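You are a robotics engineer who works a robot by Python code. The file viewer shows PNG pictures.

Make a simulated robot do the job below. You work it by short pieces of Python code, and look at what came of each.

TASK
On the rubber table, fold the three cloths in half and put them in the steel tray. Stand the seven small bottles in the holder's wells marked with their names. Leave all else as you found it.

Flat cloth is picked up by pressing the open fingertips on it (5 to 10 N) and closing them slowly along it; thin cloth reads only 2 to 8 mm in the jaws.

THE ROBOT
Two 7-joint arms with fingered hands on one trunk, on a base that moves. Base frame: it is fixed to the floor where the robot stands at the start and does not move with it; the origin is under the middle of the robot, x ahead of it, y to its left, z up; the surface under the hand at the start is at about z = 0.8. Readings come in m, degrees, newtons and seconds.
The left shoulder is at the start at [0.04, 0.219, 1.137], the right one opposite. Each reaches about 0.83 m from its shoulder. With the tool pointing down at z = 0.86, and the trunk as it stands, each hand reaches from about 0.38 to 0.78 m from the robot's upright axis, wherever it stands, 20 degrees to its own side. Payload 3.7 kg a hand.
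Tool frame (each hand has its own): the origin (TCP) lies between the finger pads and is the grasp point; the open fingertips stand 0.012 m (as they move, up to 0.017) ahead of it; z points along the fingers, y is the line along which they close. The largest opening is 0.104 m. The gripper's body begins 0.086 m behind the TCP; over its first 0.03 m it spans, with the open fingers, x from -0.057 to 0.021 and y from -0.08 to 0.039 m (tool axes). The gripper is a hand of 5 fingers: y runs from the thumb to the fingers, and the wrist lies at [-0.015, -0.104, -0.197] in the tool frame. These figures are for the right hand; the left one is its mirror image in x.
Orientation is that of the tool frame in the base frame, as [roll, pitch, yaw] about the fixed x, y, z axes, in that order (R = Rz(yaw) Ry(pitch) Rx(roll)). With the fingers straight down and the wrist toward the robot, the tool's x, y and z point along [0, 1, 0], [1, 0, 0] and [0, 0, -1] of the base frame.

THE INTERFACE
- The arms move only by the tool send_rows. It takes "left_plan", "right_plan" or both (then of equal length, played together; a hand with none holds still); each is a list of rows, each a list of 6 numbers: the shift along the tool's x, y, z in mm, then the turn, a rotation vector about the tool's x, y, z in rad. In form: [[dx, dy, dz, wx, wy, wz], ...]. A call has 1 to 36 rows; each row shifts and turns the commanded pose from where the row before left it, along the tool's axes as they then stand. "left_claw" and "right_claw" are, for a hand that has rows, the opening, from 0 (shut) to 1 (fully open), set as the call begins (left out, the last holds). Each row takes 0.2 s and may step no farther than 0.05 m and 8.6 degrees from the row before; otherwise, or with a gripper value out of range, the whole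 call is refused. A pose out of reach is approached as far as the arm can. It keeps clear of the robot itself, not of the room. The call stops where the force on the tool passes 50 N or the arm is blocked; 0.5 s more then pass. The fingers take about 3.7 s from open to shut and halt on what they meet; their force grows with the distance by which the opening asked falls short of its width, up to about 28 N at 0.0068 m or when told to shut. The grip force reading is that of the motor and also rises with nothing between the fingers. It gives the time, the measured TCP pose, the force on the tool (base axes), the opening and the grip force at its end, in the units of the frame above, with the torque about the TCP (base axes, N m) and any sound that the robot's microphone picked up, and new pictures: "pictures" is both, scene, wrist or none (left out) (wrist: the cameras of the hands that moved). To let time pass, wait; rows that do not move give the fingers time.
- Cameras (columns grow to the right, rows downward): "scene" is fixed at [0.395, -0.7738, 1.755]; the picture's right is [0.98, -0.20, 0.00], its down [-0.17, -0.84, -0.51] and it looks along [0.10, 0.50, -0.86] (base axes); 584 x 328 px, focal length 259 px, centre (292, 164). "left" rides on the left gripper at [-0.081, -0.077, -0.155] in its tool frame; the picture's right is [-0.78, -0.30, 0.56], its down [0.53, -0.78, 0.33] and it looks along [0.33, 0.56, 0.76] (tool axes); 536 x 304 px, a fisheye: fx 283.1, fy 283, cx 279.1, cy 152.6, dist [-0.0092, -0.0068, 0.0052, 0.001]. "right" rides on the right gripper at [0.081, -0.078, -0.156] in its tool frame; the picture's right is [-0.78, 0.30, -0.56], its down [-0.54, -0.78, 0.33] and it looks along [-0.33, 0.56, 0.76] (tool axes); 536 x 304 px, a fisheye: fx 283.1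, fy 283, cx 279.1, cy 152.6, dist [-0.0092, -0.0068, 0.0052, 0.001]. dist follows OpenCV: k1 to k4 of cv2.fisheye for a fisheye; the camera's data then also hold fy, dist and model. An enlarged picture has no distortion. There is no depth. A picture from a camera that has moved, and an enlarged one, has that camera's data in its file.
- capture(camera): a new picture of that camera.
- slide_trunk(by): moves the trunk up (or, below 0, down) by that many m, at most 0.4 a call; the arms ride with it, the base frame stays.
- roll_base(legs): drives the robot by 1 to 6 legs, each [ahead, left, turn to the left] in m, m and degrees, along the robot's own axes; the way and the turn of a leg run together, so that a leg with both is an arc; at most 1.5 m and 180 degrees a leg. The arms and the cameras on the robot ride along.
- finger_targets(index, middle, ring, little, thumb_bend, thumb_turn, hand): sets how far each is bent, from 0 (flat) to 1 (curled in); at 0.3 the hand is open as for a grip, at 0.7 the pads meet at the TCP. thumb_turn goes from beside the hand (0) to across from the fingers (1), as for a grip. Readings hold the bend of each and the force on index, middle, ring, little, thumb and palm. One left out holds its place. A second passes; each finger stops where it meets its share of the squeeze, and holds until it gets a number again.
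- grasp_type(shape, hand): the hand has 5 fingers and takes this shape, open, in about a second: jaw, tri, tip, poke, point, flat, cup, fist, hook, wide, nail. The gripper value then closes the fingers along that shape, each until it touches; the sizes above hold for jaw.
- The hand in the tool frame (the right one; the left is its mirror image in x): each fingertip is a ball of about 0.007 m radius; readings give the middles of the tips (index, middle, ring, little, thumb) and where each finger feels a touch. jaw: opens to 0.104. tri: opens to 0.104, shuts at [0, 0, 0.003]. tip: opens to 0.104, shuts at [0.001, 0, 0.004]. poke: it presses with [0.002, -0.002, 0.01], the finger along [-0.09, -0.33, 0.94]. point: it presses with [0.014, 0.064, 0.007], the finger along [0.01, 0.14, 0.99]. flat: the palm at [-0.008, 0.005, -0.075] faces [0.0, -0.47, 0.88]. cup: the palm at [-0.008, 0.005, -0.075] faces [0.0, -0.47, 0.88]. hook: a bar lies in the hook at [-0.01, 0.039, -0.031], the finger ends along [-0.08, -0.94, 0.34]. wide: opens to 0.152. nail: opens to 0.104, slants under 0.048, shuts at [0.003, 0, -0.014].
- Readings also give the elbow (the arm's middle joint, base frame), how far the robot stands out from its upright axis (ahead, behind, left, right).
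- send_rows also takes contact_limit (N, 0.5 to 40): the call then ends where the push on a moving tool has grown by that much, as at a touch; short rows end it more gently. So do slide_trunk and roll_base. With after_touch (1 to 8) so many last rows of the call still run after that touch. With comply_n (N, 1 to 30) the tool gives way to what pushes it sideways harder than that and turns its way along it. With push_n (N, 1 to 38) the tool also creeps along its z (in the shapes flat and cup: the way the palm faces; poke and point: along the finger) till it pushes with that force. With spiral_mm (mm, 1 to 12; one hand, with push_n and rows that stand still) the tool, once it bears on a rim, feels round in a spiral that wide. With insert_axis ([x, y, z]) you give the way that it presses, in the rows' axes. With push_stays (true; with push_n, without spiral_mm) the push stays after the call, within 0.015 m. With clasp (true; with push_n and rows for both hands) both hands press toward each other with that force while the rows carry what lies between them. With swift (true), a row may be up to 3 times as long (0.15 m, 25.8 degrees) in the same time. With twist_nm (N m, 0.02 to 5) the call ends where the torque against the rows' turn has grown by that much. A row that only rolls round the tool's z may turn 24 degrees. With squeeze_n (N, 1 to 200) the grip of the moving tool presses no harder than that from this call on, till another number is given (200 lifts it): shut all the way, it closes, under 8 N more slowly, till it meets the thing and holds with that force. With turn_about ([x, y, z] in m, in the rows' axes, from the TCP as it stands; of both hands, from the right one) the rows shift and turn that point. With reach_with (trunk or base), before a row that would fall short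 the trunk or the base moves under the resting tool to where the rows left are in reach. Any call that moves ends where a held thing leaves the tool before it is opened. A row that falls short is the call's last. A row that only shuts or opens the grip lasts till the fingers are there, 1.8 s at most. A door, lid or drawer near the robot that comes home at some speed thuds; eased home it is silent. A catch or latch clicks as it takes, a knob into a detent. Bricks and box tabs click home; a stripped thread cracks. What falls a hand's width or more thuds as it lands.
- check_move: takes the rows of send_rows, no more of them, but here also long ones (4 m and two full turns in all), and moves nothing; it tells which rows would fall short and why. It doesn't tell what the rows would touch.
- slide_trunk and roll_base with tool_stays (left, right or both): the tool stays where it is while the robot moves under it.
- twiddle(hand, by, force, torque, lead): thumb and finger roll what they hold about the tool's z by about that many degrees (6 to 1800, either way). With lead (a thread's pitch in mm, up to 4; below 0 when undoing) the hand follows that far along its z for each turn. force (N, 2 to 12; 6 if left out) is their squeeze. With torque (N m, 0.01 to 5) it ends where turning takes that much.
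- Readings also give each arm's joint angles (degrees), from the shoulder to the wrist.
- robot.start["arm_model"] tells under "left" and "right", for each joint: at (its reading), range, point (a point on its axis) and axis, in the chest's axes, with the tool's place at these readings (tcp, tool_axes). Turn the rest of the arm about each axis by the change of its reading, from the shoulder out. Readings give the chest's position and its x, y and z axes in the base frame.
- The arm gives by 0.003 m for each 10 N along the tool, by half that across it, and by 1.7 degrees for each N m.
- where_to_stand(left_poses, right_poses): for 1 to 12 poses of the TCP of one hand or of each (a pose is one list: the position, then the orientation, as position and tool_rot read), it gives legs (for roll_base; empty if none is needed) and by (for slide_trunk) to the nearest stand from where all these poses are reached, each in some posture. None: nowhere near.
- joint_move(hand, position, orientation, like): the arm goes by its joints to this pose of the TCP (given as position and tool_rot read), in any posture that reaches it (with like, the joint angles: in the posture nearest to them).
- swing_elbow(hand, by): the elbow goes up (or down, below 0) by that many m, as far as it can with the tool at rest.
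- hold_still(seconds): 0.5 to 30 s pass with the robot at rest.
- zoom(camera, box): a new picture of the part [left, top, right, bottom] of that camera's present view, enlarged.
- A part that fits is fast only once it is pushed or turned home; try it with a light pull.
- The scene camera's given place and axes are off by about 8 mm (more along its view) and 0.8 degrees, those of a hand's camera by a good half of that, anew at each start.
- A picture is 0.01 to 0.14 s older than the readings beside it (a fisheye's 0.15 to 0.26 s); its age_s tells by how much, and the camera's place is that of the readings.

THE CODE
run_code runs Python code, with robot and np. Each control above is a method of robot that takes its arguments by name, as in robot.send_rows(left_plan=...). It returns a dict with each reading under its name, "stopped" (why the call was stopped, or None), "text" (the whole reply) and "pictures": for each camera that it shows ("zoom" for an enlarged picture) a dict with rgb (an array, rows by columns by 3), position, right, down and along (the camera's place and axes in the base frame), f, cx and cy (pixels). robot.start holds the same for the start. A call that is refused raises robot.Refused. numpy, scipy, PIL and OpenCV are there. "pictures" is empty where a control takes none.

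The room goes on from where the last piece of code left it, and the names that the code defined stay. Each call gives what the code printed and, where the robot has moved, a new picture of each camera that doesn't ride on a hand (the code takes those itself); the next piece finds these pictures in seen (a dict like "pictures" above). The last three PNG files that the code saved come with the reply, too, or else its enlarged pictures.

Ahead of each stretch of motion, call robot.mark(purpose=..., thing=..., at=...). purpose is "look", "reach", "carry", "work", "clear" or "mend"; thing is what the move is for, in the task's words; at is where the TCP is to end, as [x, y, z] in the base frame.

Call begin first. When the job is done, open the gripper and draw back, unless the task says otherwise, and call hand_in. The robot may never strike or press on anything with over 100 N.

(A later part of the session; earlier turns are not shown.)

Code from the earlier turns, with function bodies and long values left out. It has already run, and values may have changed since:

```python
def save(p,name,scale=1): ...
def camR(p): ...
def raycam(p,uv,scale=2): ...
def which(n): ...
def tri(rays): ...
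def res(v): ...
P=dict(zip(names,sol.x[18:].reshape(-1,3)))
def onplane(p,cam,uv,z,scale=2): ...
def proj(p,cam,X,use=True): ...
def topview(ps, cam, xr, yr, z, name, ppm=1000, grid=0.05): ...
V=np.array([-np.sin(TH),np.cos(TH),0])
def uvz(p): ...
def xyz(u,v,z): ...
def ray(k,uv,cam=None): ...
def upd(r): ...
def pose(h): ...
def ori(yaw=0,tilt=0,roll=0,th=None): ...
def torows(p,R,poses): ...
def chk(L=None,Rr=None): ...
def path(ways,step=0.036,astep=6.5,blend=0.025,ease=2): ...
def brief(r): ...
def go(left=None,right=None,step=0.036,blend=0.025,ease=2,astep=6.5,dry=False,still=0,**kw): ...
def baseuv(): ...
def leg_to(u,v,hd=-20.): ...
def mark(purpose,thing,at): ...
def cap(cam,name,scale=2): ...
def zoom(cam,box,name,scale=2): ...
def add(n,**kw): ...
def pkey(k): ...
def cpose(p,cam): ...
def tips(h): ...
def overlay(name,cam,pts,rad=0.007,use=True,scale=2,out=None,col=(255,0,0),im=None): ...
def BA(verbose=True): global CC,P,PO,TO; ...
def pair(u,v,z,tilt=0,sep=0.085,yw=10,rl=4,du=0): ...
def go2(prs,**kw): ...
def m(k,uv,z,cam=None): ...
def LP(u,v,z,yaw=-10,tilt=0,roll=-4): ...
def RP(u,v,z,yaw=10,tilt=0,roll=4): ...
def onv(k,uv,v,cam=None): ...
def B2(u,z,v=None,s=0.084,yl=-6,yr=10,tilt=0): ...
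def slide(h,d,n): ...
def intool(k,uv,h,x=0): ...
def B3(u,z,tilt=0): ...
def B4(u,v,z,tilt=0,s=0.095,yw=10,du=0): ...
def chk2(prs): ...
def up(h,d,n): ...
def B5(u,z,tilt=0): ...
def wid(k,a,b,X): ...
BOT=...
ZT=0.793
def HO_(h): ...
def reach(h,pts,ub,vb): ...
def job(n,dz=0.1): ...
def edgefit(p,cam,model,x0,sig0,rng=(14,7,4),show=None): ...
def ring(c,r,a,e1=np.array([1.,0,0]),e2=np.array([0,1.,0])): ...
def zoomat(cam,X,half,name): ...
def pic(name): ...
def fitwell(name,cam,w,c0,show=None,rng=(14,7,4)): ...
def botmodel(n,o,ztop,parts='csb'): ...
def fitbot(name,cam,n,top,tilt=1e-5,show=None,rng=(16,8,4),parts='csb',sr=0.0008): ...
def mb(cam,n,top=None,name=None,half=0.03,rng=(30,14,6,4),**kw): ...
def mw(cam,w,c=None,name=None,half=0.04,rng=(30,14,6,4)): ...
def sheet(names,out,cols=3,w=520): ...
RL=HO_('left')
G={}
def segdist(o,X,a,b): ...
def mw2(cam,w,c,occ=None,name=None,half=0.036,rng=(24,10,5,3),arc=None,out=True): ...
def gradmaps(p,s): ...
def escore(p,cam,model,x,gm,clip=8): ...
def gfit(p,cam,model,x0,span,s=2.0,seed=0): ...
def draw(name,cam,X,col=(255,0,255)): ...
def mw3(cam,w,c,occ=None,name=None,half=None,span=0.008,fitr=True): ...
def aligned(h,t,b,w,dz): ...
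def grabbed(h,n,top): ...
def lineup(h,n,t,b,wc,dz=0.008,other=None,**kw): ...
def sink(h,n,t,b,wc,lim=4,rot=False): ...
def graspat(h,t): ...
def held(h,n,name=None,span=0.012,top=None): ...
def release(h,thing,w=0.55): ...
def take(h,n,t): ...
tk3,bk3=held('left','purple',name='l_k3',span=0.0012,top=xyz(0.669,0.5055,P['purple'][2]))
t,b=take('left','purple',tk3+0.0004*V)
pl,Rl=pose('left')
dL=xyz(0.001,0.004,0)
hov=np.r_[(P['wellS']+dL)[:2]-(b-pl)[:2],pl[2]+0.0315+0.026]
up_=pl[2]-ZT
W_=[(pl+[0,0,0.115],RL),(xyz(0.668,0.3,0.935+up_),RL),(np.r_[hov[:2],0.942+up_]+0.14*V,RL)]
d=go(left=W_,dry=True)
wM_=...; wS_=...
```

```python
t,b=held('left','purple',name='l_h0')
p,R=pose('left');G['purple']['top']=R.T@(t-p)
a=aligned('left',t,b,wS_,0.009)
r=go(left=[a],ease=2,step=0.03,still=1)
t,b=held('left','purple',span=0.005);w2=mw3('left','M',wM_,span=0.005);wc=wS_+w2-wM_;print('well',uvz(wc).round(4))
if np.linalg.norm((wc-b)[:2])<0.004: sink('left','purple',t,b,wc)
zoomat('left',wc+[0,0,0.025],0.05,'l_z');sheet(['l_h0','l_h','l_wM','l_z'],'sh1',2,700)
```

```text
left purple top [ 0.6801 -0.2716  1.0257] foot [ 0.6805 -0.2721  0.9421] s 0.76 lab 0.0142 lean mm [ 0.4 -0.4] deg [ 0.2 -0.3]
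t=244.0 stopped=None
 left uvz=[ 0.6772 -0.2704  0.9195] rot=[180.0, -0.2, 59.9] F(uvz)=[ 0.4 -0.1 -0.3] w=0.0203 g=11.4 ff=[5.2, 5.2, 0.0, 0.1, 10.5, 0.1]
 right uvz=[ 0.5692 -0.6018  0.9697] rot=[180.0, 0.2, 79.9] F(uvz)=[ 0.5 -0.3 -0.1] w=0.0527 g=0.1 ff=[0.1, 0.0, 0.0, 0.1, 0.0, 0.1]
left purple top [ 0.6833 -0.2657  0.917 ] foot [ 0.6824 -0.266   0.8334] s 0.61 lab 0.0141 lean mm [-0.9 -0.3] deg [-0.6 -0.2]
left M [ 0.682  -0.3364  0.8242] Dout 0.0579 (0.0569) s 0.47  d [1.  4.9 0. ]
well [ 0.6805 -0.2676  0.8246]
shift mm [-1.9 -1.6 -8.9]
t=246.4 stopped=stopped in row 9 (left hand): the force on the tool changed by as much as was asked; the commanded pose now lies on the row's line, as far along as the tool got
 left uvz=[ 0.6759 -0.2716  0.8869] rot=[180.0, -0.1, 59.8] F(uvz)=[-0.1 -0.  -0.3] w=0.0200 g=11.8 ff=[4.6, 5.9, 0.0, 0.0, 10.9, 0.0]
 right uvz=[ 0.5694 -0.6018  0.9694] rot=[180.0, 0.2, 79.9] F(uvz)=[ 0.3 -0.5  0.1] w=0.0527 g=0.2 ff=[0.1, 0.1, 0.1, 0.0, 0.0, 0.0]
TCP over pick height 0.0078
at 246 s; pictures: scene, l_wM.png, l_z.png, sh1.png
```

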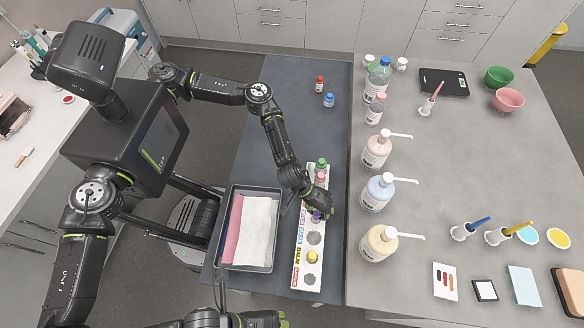

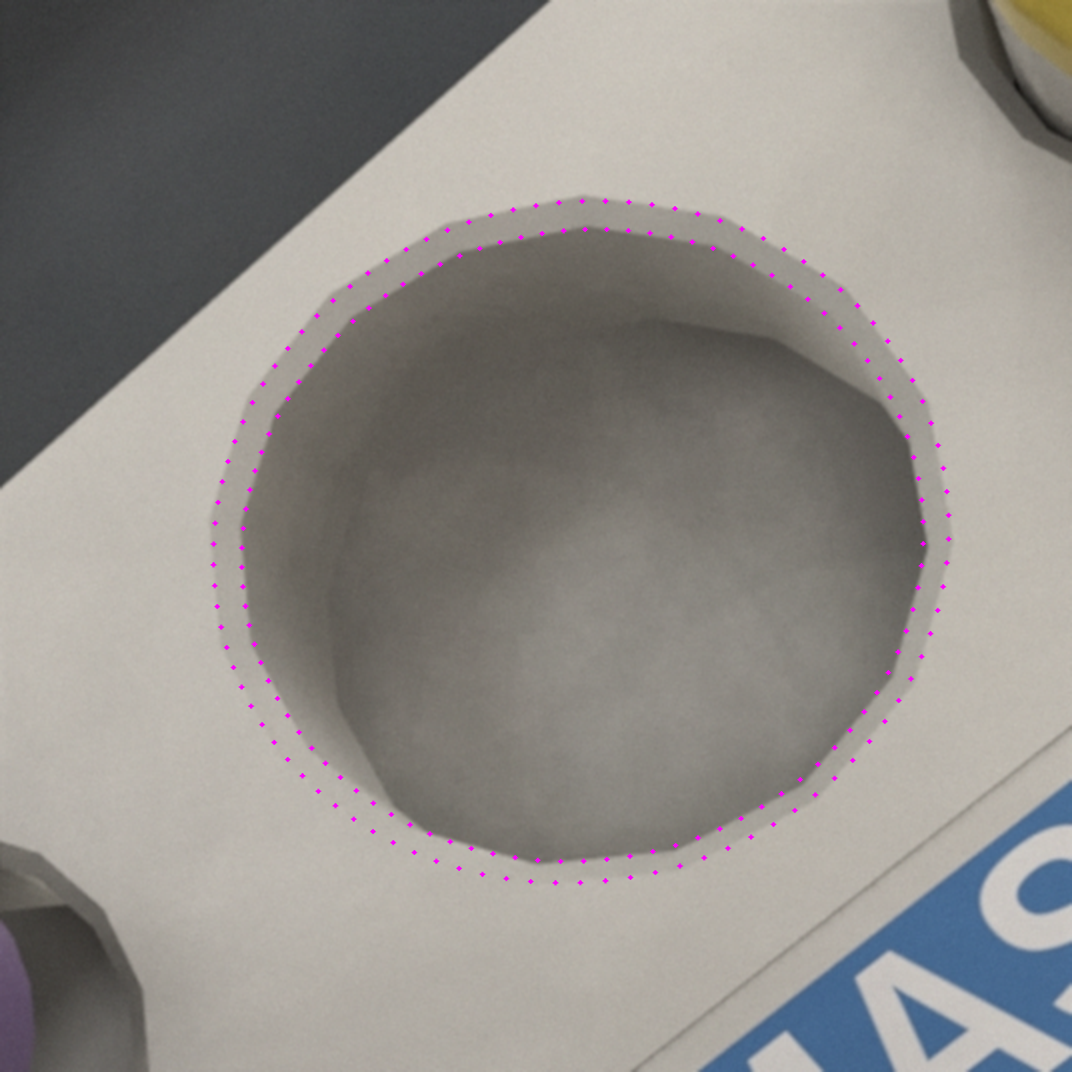

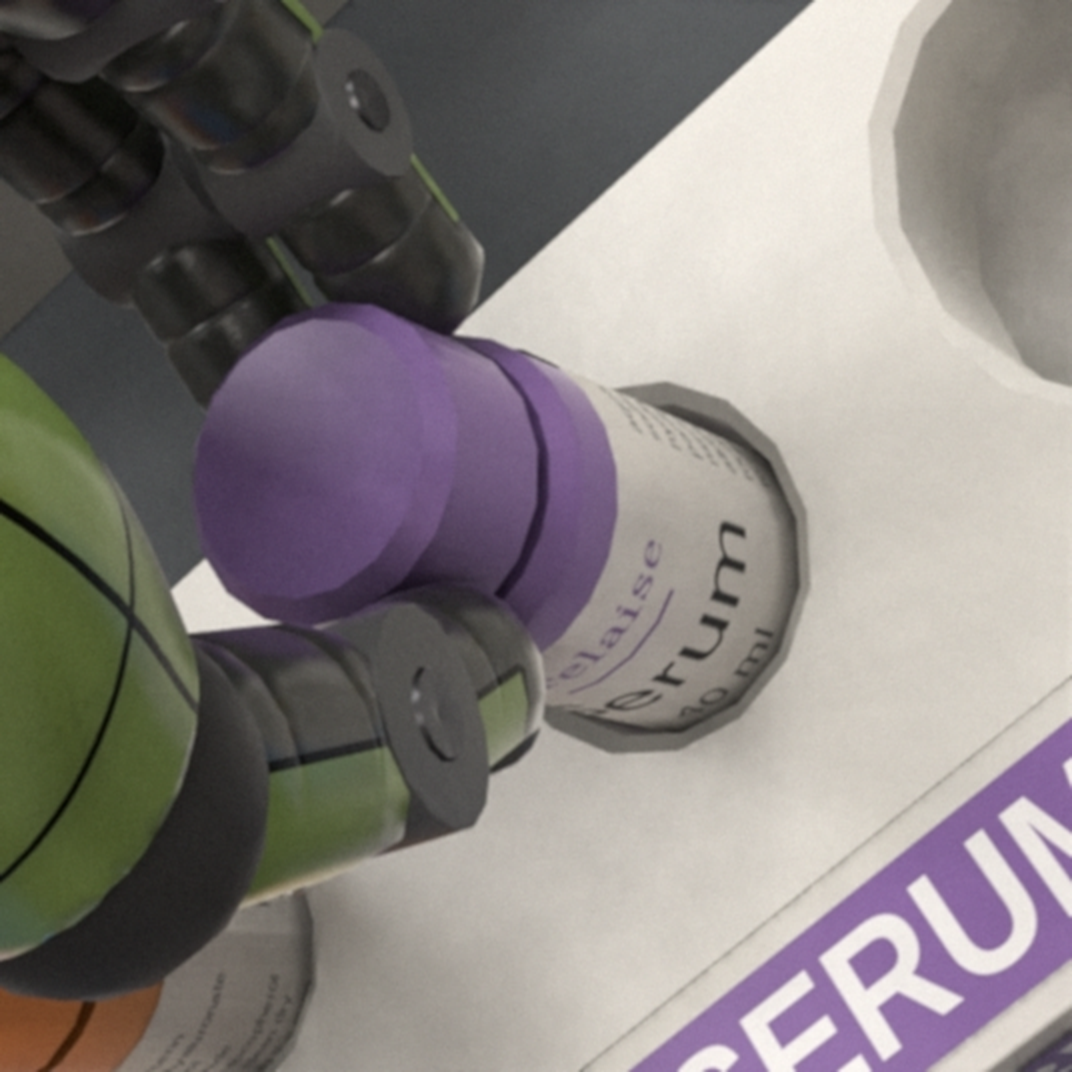

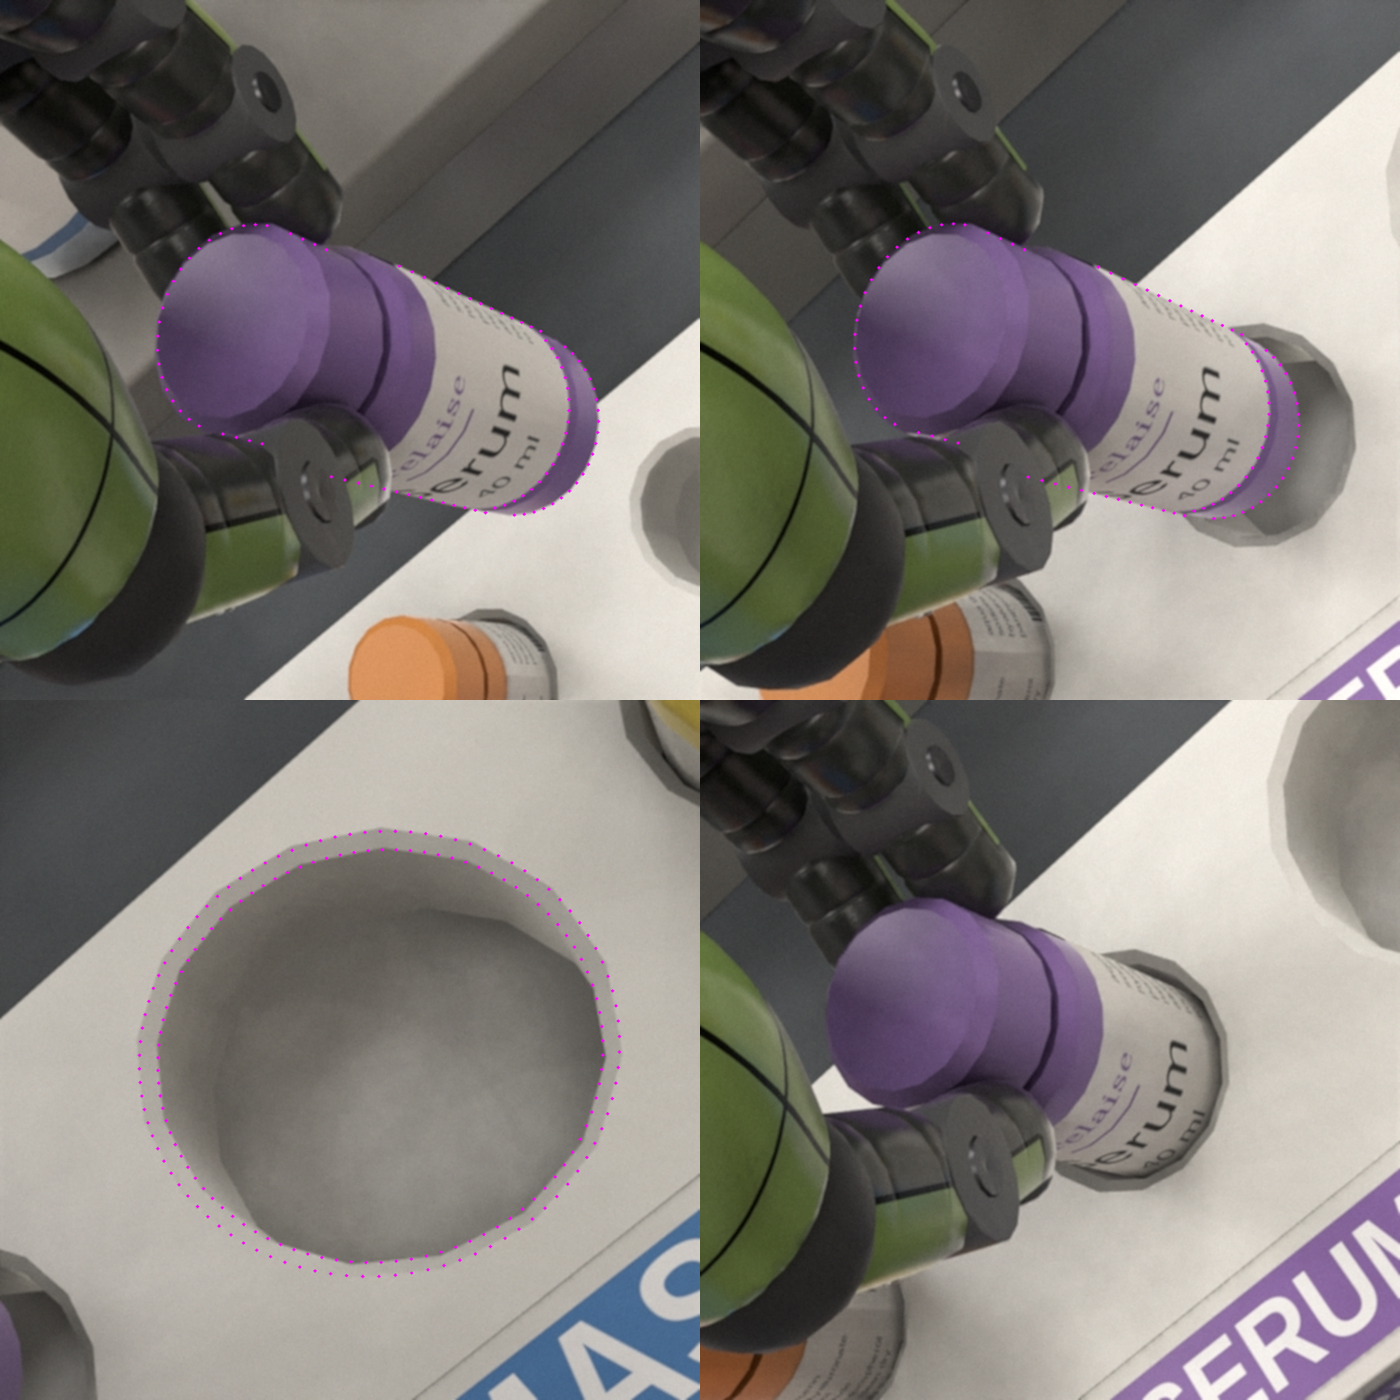

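```python
tk=P['blue']+xyz(0.0005,0.0,0);g=graspat('left',tk);pl,Rl=pose('left')
W_=[(pl+[0,0,0.085],Rl),(xyz(0.672,0.03,0.968),RL),(g-0.03*V+[0,0,0.055],RL),(g+[0,0,0.032],RL)]
d=go(left=W_,dry=True);print(d[0],d[1][:120])
if d[1].startswith('every') and release('left','Serum bottle (purple)'):
    mark('reach','Mask bottle (blue)',g)
    r=go(left=W_,still=1,step=0.04)
    tk2,bk2=held('left','blue',name='l_k2',span=0.0012,top=tk);cap('left','l_b8')
```

```text
22 every row is in reach
left fingertips at the last pose, as now bent (base frame): [[0.751, 0.063, 0.895], [0.76, 0.078, 
released 0.0575 [0.1, 0.0, 0.0, 0.0, 0.0, 0.0] None
t=253.3 stopped=None
 left uvz=[0.6701 0.3277 0.8981] rot=[180.0, -0.3, 60.3] F(uvz)=[ 0.1 -0.2  0. ] w=0.0575 g=0.0 ff=[0.0, 0.0, 0.1, 0.0, 0.1, 0.0]
 right uvz=[ 0.569  -0.6006  0.9701] rot=[180.0, 0.2, 79.9] F(uvz)=[-0.1 -0.5  0.1] w=0.0527 g=0.1 ff=[0.0, 0.0, 0.0, 0.0, 0.0, 0.0]
left blue top [0.6779 0.328  0.8623] foot [0.679  0.3293 0.793 ] s 0.66 lab 0.0137 lean mm [1.1 1.3] deg [0.9 1.1]
at 253 s; pictures: scene, l_k2.png, l_b8.png
```

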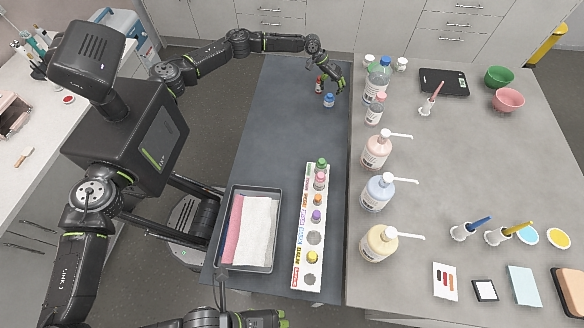

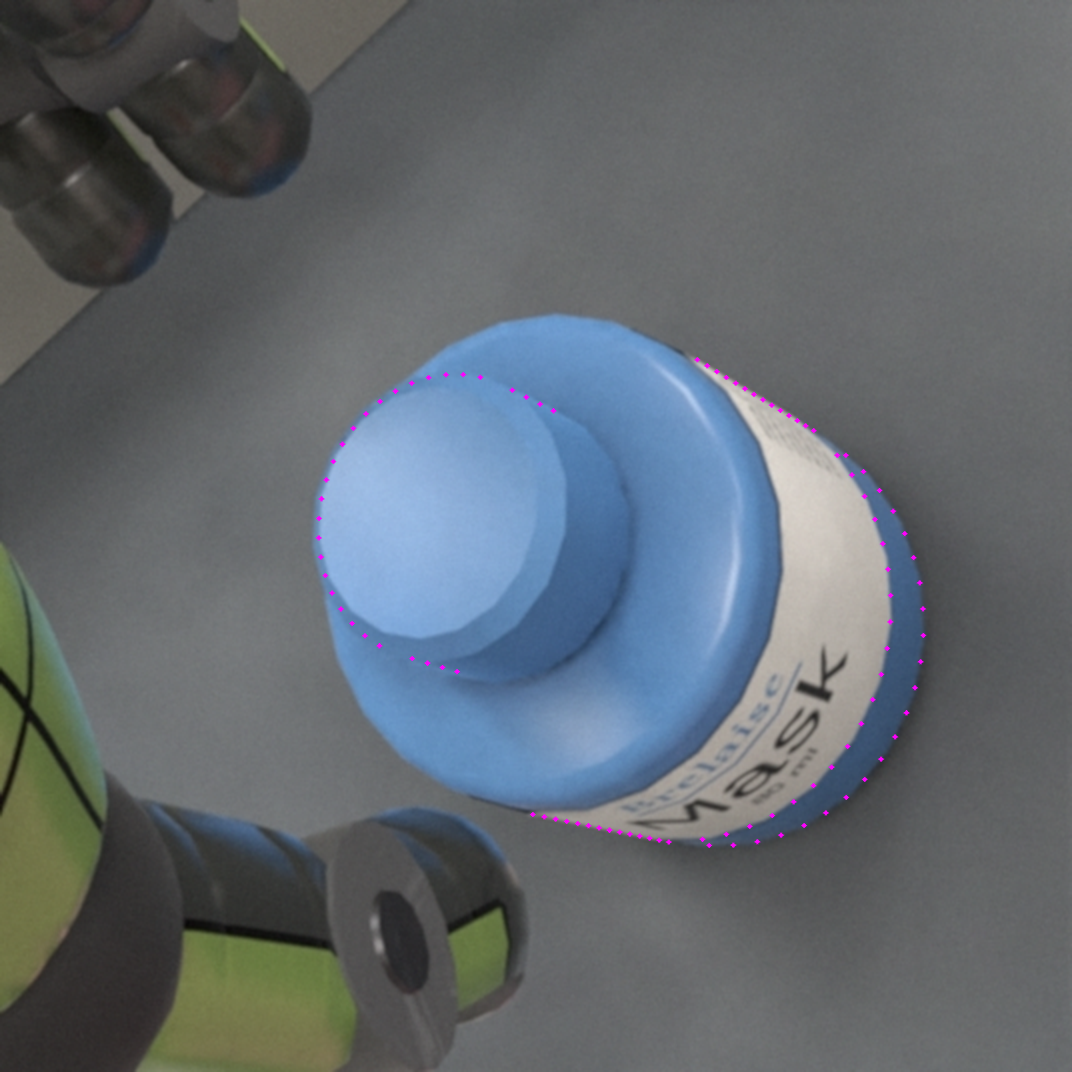

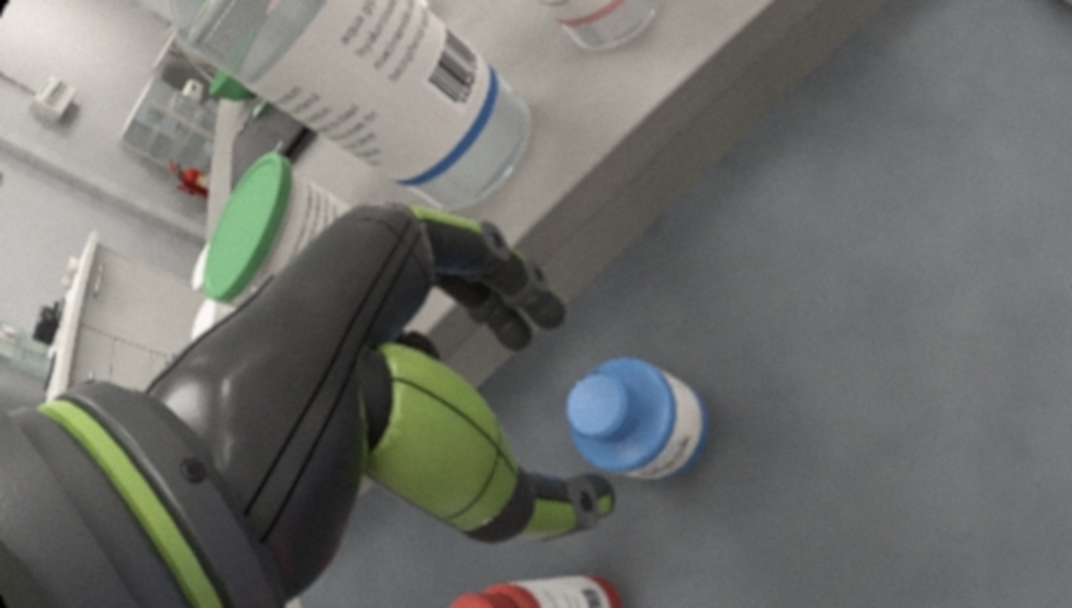

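```python
t,b=take('left','blue',tk2+xyz(0.0005,0.0003,0))
```

```text
[0.6718 0.3256 0.8648]
t=254.0 stopped=None
 left uvz=[0.6721 0.3254 0.8649] rot=[179.8, 0.3, 59.8] F(uvz)=[-0.1 -0.1  0.1] w=0.0575 g=0.1 ff=[0.0, 0.0, 0.1, 0.0, 0.1, 0.0]
 right uvz=[ 0.5691 -0.6002  0.9701] rot=[180.0, 0.2, 79.9] F(uvz)=[ 0.1 -0.4  0.1] w=0.0527 g=0.0 ff=[0.1, 0.0, 0.1, 0.1, 0.1, 0.1]
t=256.1 stopped=None
 left uvz=[0.6718 0.3256 0.8654] rot=[179.9, 0.2, 59.9] F(uvz)=[0.2 0.2 0.8] w=0.0167 g=8.8 ff=[5.5, 3.9, 0.1, 0.1, 9.2, 0.0]
 right uvz=[ 0.569  -0.6006  0.9701] rot=[180.0, 0.2, 79.9] F(uvz)=[ 0.1 -0.5  0.3] w=0.0527 g=0.0 ff=[0.0, 0.0, 0.0, 0.1, 0.0, 0.0]
[[-0.0086, 0.0133, 0.005], [0.0078, 0.0156, 0.0046], [0.0248, -0.0073, -0.06], [0.0358, -0.0066, -0.0666], [-0.0003, -0.0222, 0.0034]] [[-0.0068, 0.0101, 0.0038], [0.0077, 0.0099, 0.0037], None, None, [0.0005, -0.0164, 0.0031]]
left blue top [0.6754 0.331  0.8623] foot [0.6758 0.3321 0.793 ] s 0.71 lab 0.0134 lean mm [0.5 1.1] deg [0.4 0.9]
tip circle [ 0.002  -0.0029] 0.0194 camera top in tool [0.0059 0.0026 0.0031]
at 256 s; pictures: scene, l_h.png
```

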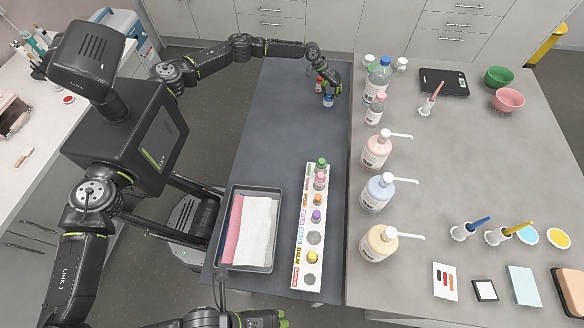

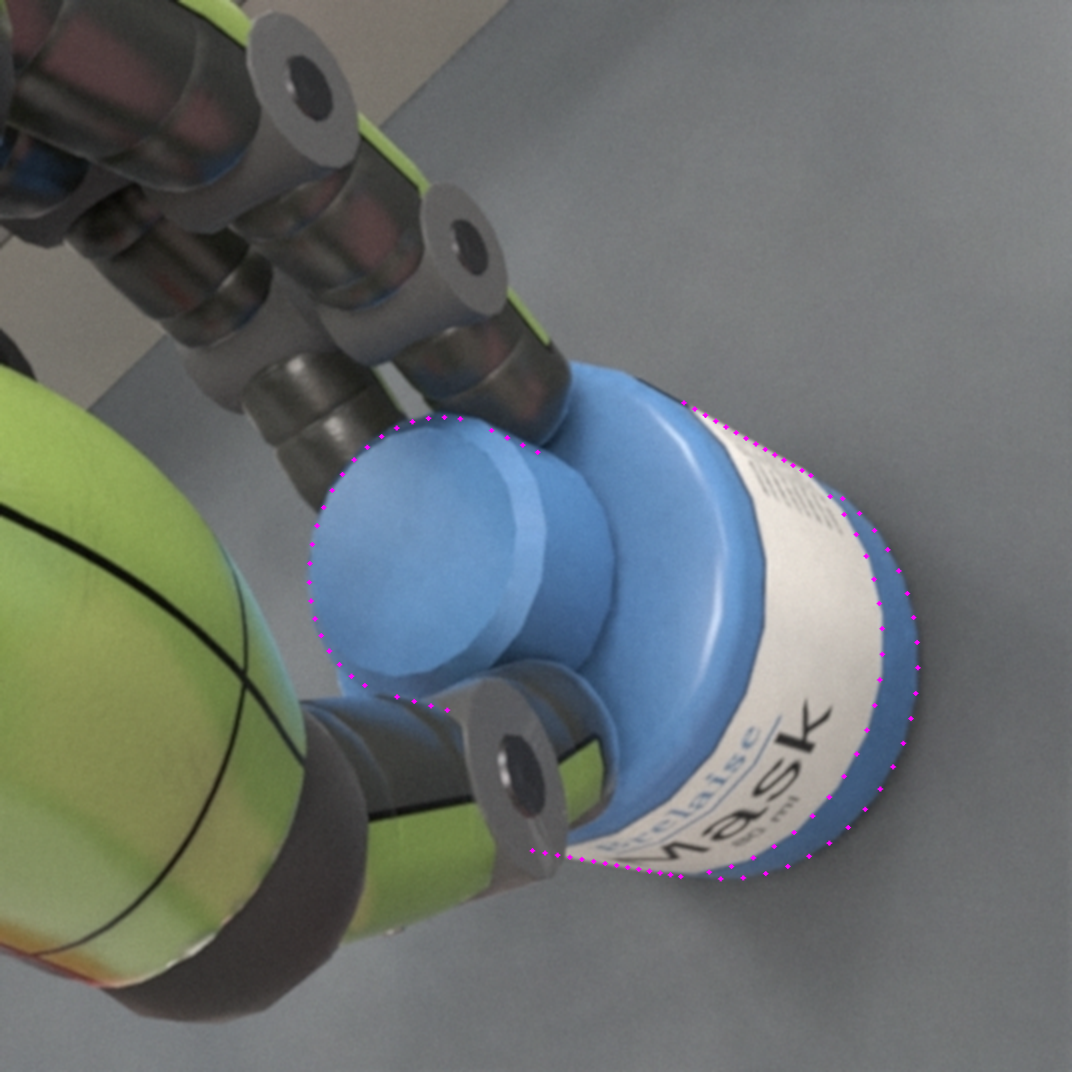

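```python
pl,Rl=pose('left');dL=xyz(0.0015,0.005,0);hov=np.r_[(P['wellM']+dL)[:2]-(b-pl)[:2],pl[2]+0.0315+0.026];up_=pl[2]-ZT
mark('carry','Mask bottle (blue)',hov-[0,0,0.052])
W_=[(pl+[0,0,0.06],RL),(xyz(0.672,0.06,0.94+up_),RL),(xyz(0.674,-0.19,0.94+up_),RL),(np.r_[hov[:2],0.915+up_],RL),(hov,RL)]
d=go(left=W_,dry=True);print(d[0],d[1][:100])
if d[1].startswith('every'):
    r=go(left=W_,still=1,blend=0.018);print(np.array(r['left_fingertips'])[[0,1,4]])
    t,b=held('left','blue')
    wF_=mw3('left','F',P['wellF']+dL);wM_=mw3('left','M',P['wellM']+wF_-P['wellF'],occ=(t,b,BOT['blue']['r']),span=0.004)
    sheet(['l_h','l_wM','l_wF'],'sh1',3,520)
```

```text
25 every row is in reach
left fingertips at the last pose, as now bent (base frame): [[0.527, -0.569, 0
t=262.3 stopped=None
 left uvz=[ 0.6792 -0.3434  0.9222] rot=[179.9, 0.0, 60.0] F(uvz)=[ 0.2 -0.2 -0.5] w=0.0162 g=11.5 ff=[6.9, 4.9, 0.0, 0.0, 12.2, 0.1]
 right uvz=[ 0.5693 -0.602   0.9694] rot=[180.0, 0.2, 79.9] F(uvz)=[ 0.1 -0.1  0. ] w=0.0527 g=0.0 ff=[0.1, 0.0, 0.0, 0.0, 0.0, 0.0]
[[-0.0086  0.0133  0.005 ]
 [ 0.0093  0.0152  0.0039]
 [ 0.     -0.0208  0.0027]]
left blue top [ 0.6826 -0.3382  0.9191] foot [ 0.6825 -0.3352  0.8498] s 0.68 lab 0.0134 lean mm [-0.1  3. ] deg [-0.1  2.5]
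left F [ 0.6847 -0.4726  0.8245] Dout 0.0419 (0.0409) s 0.62  d [1.7 6.4 0. ]
left M [ 0.6825 -0.3343  0.8242] Dout 0.0581 (0.0569) s 0.48  d [1.5 7.  0. ]
at 262 s; pictures: scene, l_wF.png, l_wM.png, sh1.png
```

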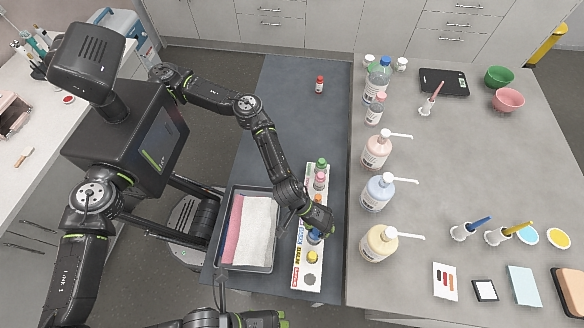

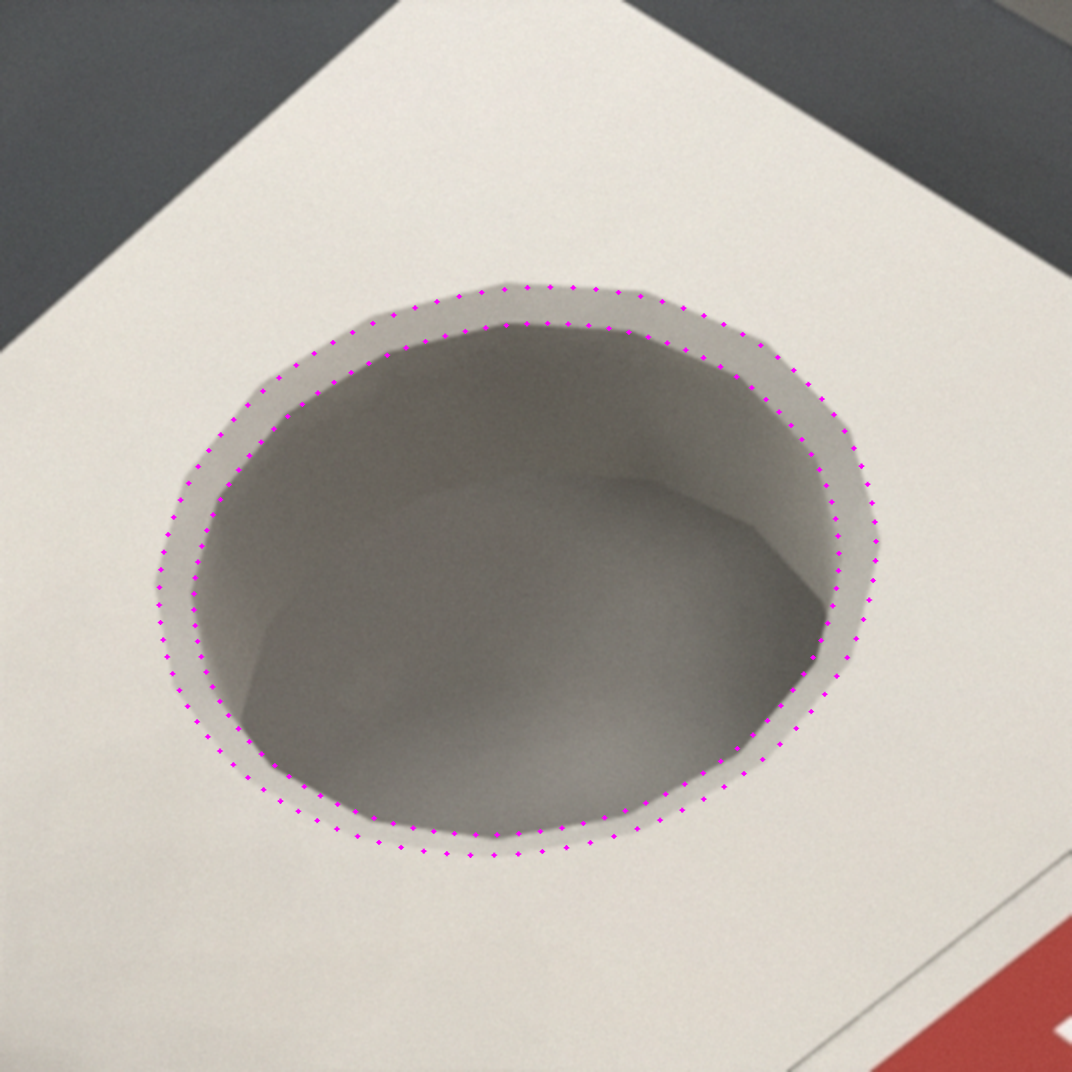

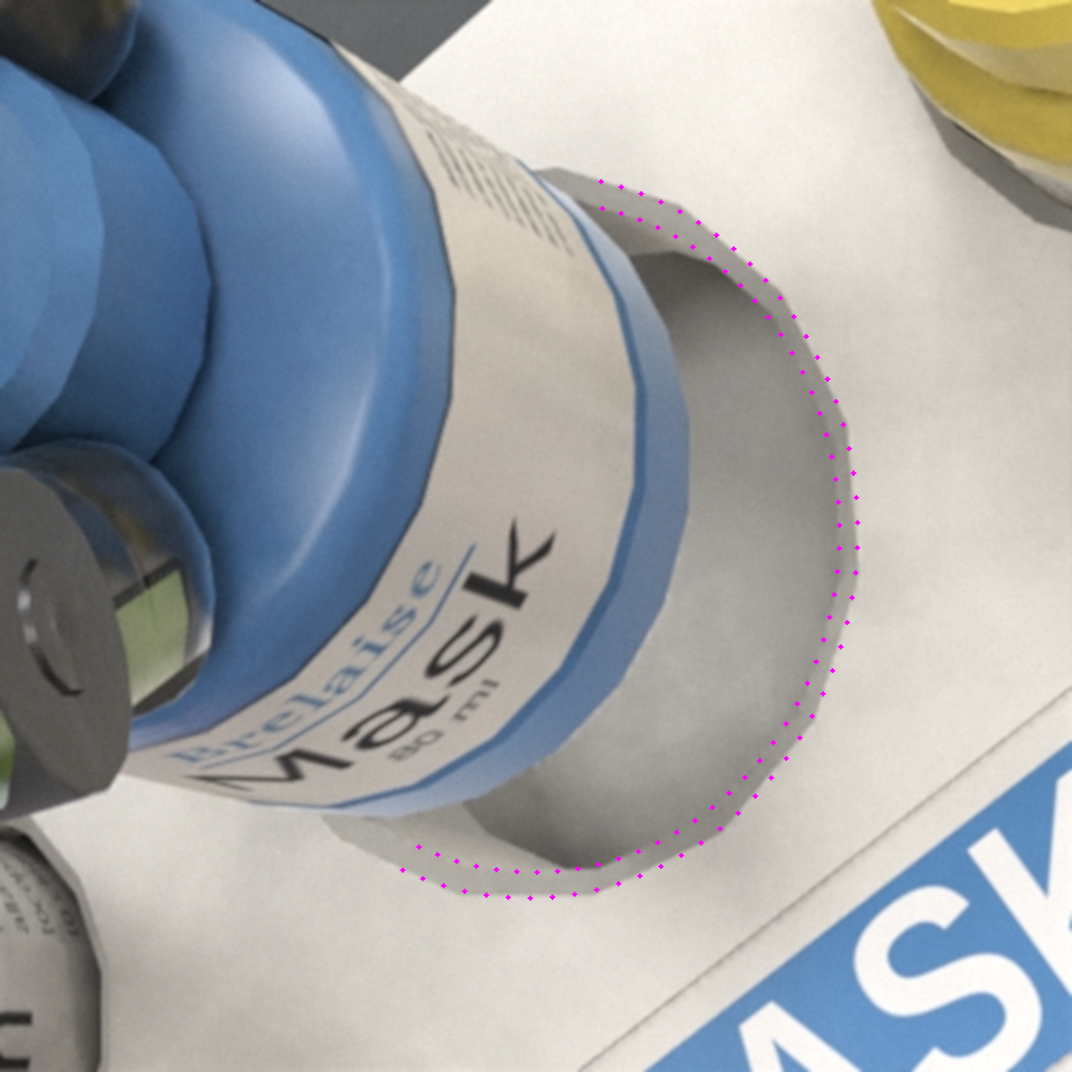

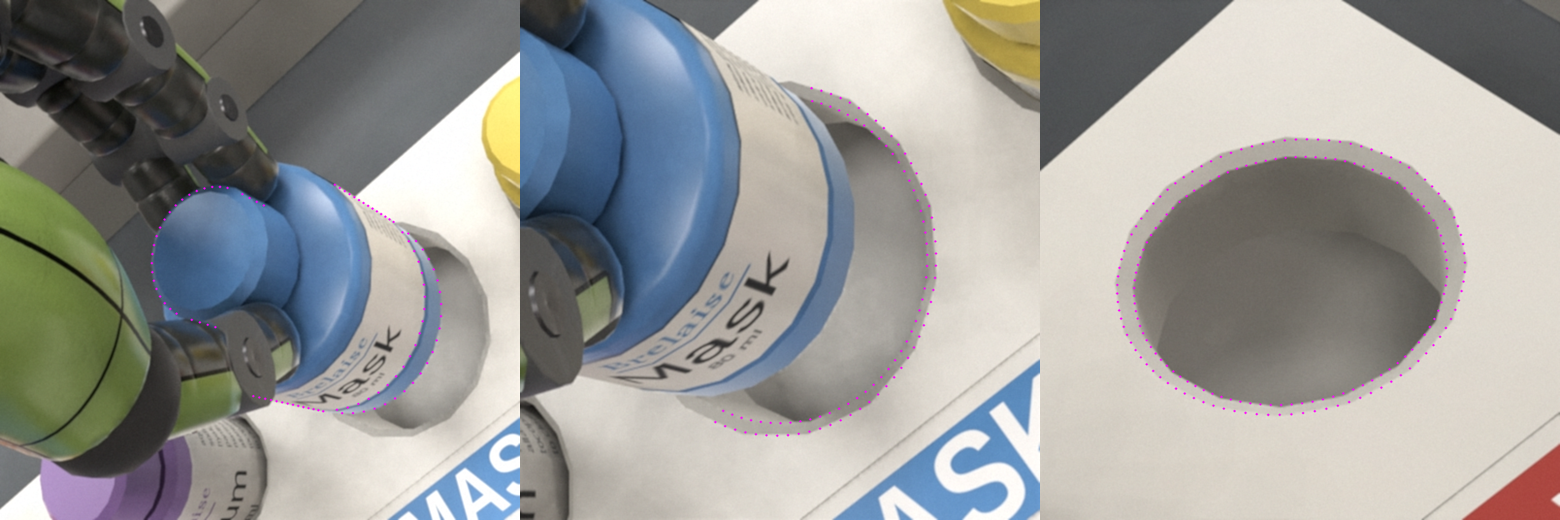

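```python
lineup('left','blue',t+xyz(0.0006,0.0011,0),b,wM_)
t,b=held('left','blue',span=0.005);w2=mw3('left','F',wF_,span=0.004);wc=wM_+w2-wF_;print('well',uvz(wc).round(4))
if np.linalg.norm((wc-b)[:2])<0.004: sink('left','blue',t,b,wc)
zoomat('left',wc+[0,0,0.02],0.05,'l_z');sheet(['l_h','l_z'],'sh1',2,700)
```

```text
t=263.2 stopped=None
 left uvz=[ 0.6773 -0.3392  0.9046] rot=[179.6, 1.3, 59.9] F(uvz)=[ 0.2  0.2 -0.9] w=0.0162 g=11.6 ff=[6.9, 4.9, 0.0, 0.0, 12.2, 0.0]
 right uvz=[ 0.5694 -0.6017  0.9695] rot=[180.0, 0.2, 79.9] F(uvz)=[ 0.3 -0.3  0. ] w=0.0527 g=0.1 ff=[0.0, 0.1, 0.1, 0.0, 0.1, 0.1]
left blue top [ 0.681  -0.3344  0.9014] foot [ 0.6809 -0.333   0.8321] s 0.61 lab 0.0136 lean mm [-0.1  1.4] deg [-0.1  1.1]
left F [ 0.6836 -0.4731  0.8245] Dout 0.0418 (0.0409) s 0.62  d [0.5 5.9 0. ]
well [ 0.6813 -0.3348  0.8242]
shift mm [ 0.5 -1.8 -7.8]
t=265.5 stopped=stopped in row 9 (left hand): the force on the tool changed by as much as was asked; the commanded pose now lies on the row's line, as far along as the tool got
 left uvz=[ 0.6791 -0.3423  0.8733] rot=[179.1, 1.5, 59.9] F(uvz)=[ 0.  -0.1 -0.2] w=0.0165 g=12.1 ff=[7.1, 5.1, 0.1, 0.0, 12.6, 0.0]
 right uvz=[ 0.5694 -0.6019  0.9694] rot=[180.0, 0.2, 79.9] F(uvz)=[ 0.3 -0.1  0. ] w=0.0527 g=0.0 ff=[0.1, 0.1, 0.0, 0.0, 0.1, 0.0]
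TCP over pick height 0.0079
at 266 s; pictures: scene, l_wF.png, l_z.png, sh1.png
```

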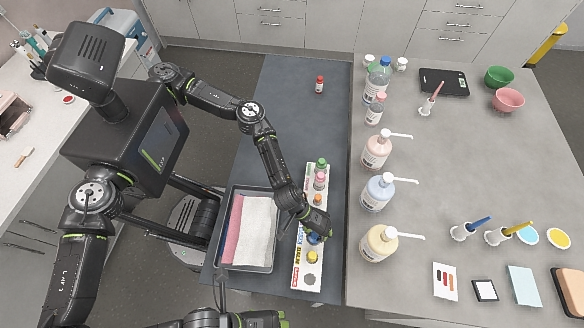

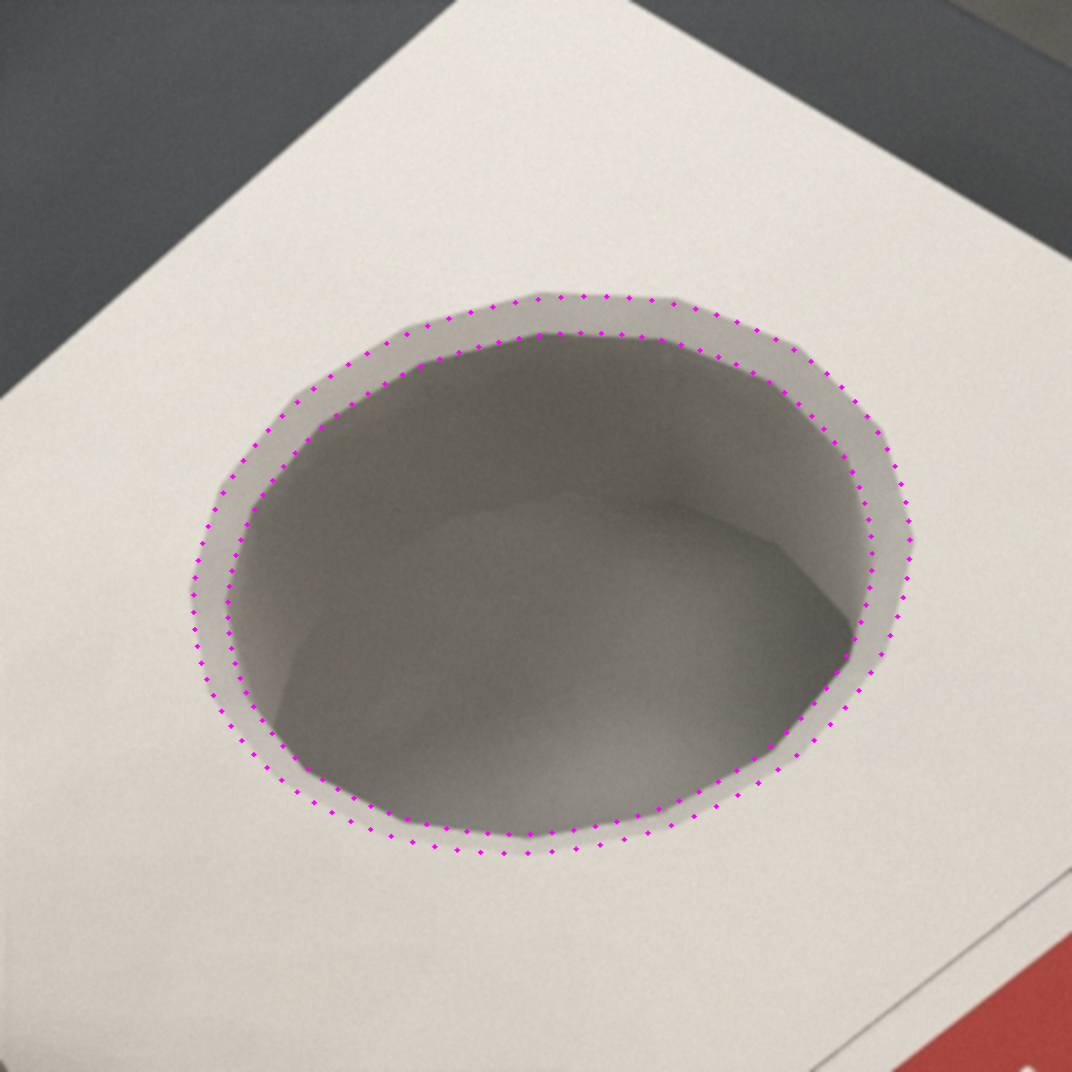

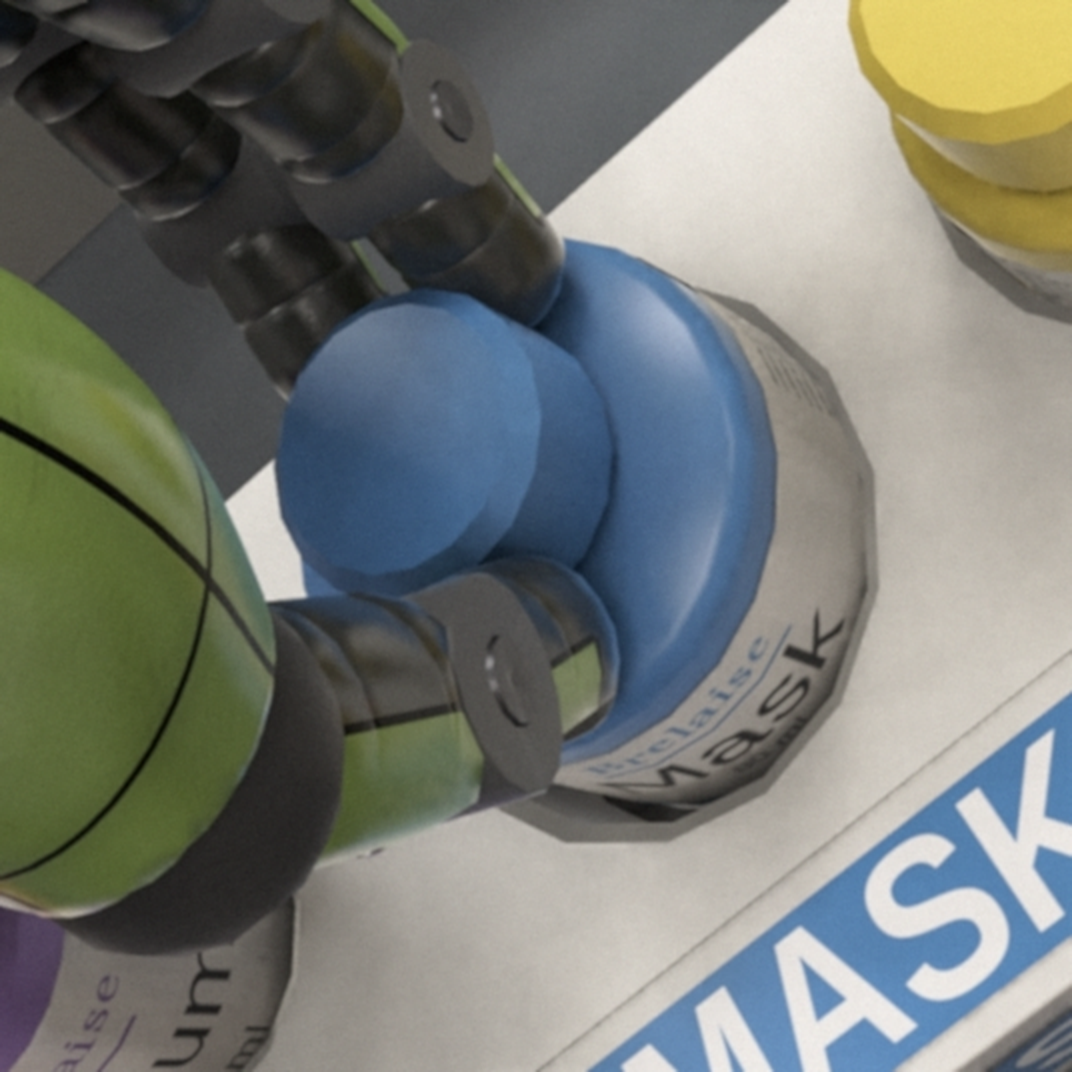

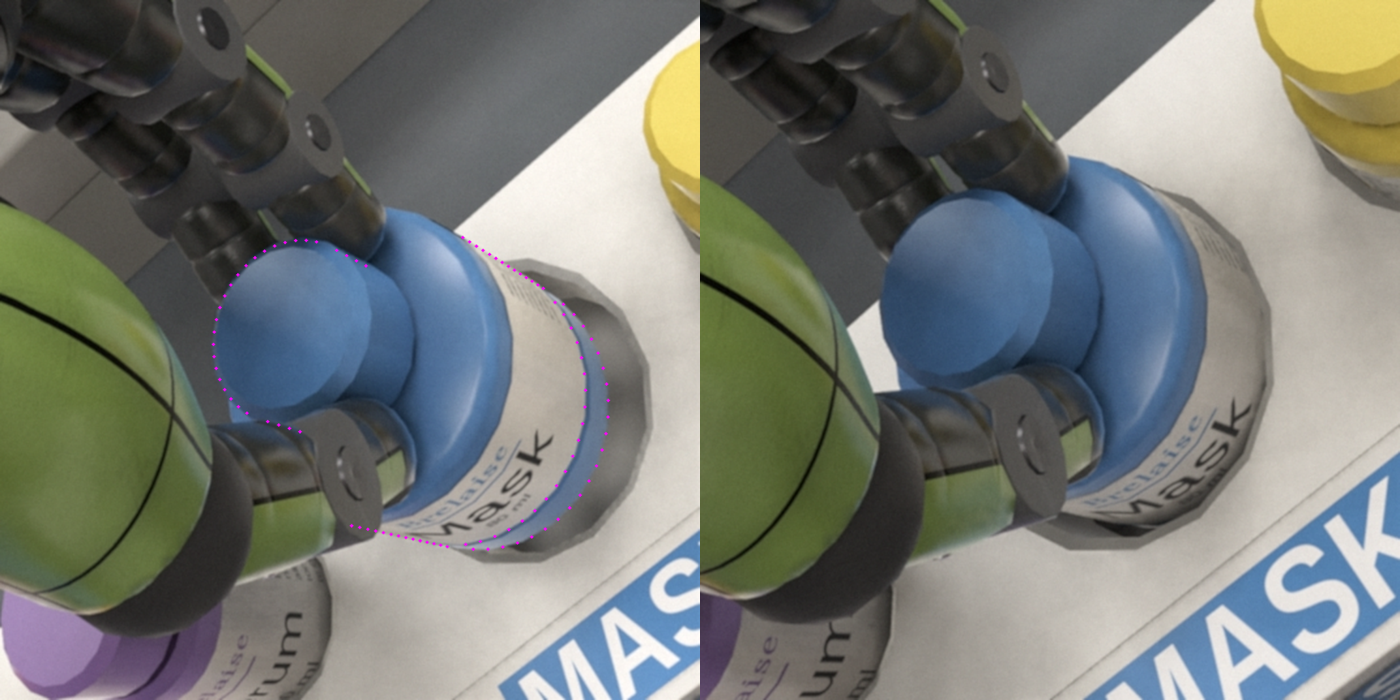

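```python
tk=P['red']+xyz(0.0,0.0,0);g=graspat('left',tk);pl,Rl=pose('left')
W_=[(pl+[0,0,0.09],Rl),(xyz(0.65,-0.05,0.97),RL),(g-0.03*V+[0,0,0.045],RL),(g+[0,0,0.032],RL)]
d=go(left=W_,dry=True);print(d[0],d[1][:120])
if d[1].startswith('every') and release('left','Mask bottle (blue)'):
    mark('reach','Sun fluid bottle (red)',g)
    r=go(left=W_,still=1,step=0.04)
    tk2,bk2=held('left','red',name='l_k2',span=0.0012,top=tk);cap('left','l_b8')
```

```text
26 every row is in reach
left fingertips at the last pose, as now bent (base frame): [[0.723, 0.16, 0.917], [0.733, 0.175, 
released 0.0567 [0.0, 0.0, 0.0, 0.0, 0.0, 0.1] None
t=273.3 stopped=None
 left uvz=[0.6141 0.4077 0.9231] rot=[-179.5, -0.1, 60.0] F(uvz)=[-0.   0.1 -0.1] w=0.0567 g=0.1 ff=[0.0, 0.1, 0.0, 0.1, 0.1, 0.0]
 right uvz=[ 0.569  -0.6004  0.9701] rot=[180.0, 0.2, 79.9] F(uvz)=[0.2 0.1 0.1] w=0.0527 g=0.1 ff=[0.1, 0.1, 0.0, 0.0, 0.1, 0.1]
left red top [0.6211 0.4097 0.8875] foot [0.6215 0.4104 0.793 ] s 0.69 lab 0.0151 lean mm [0.3 0.7] deg [0.2 0.4]
at 273 s; pictures: scene, l_k2.png, l_b8.png
```

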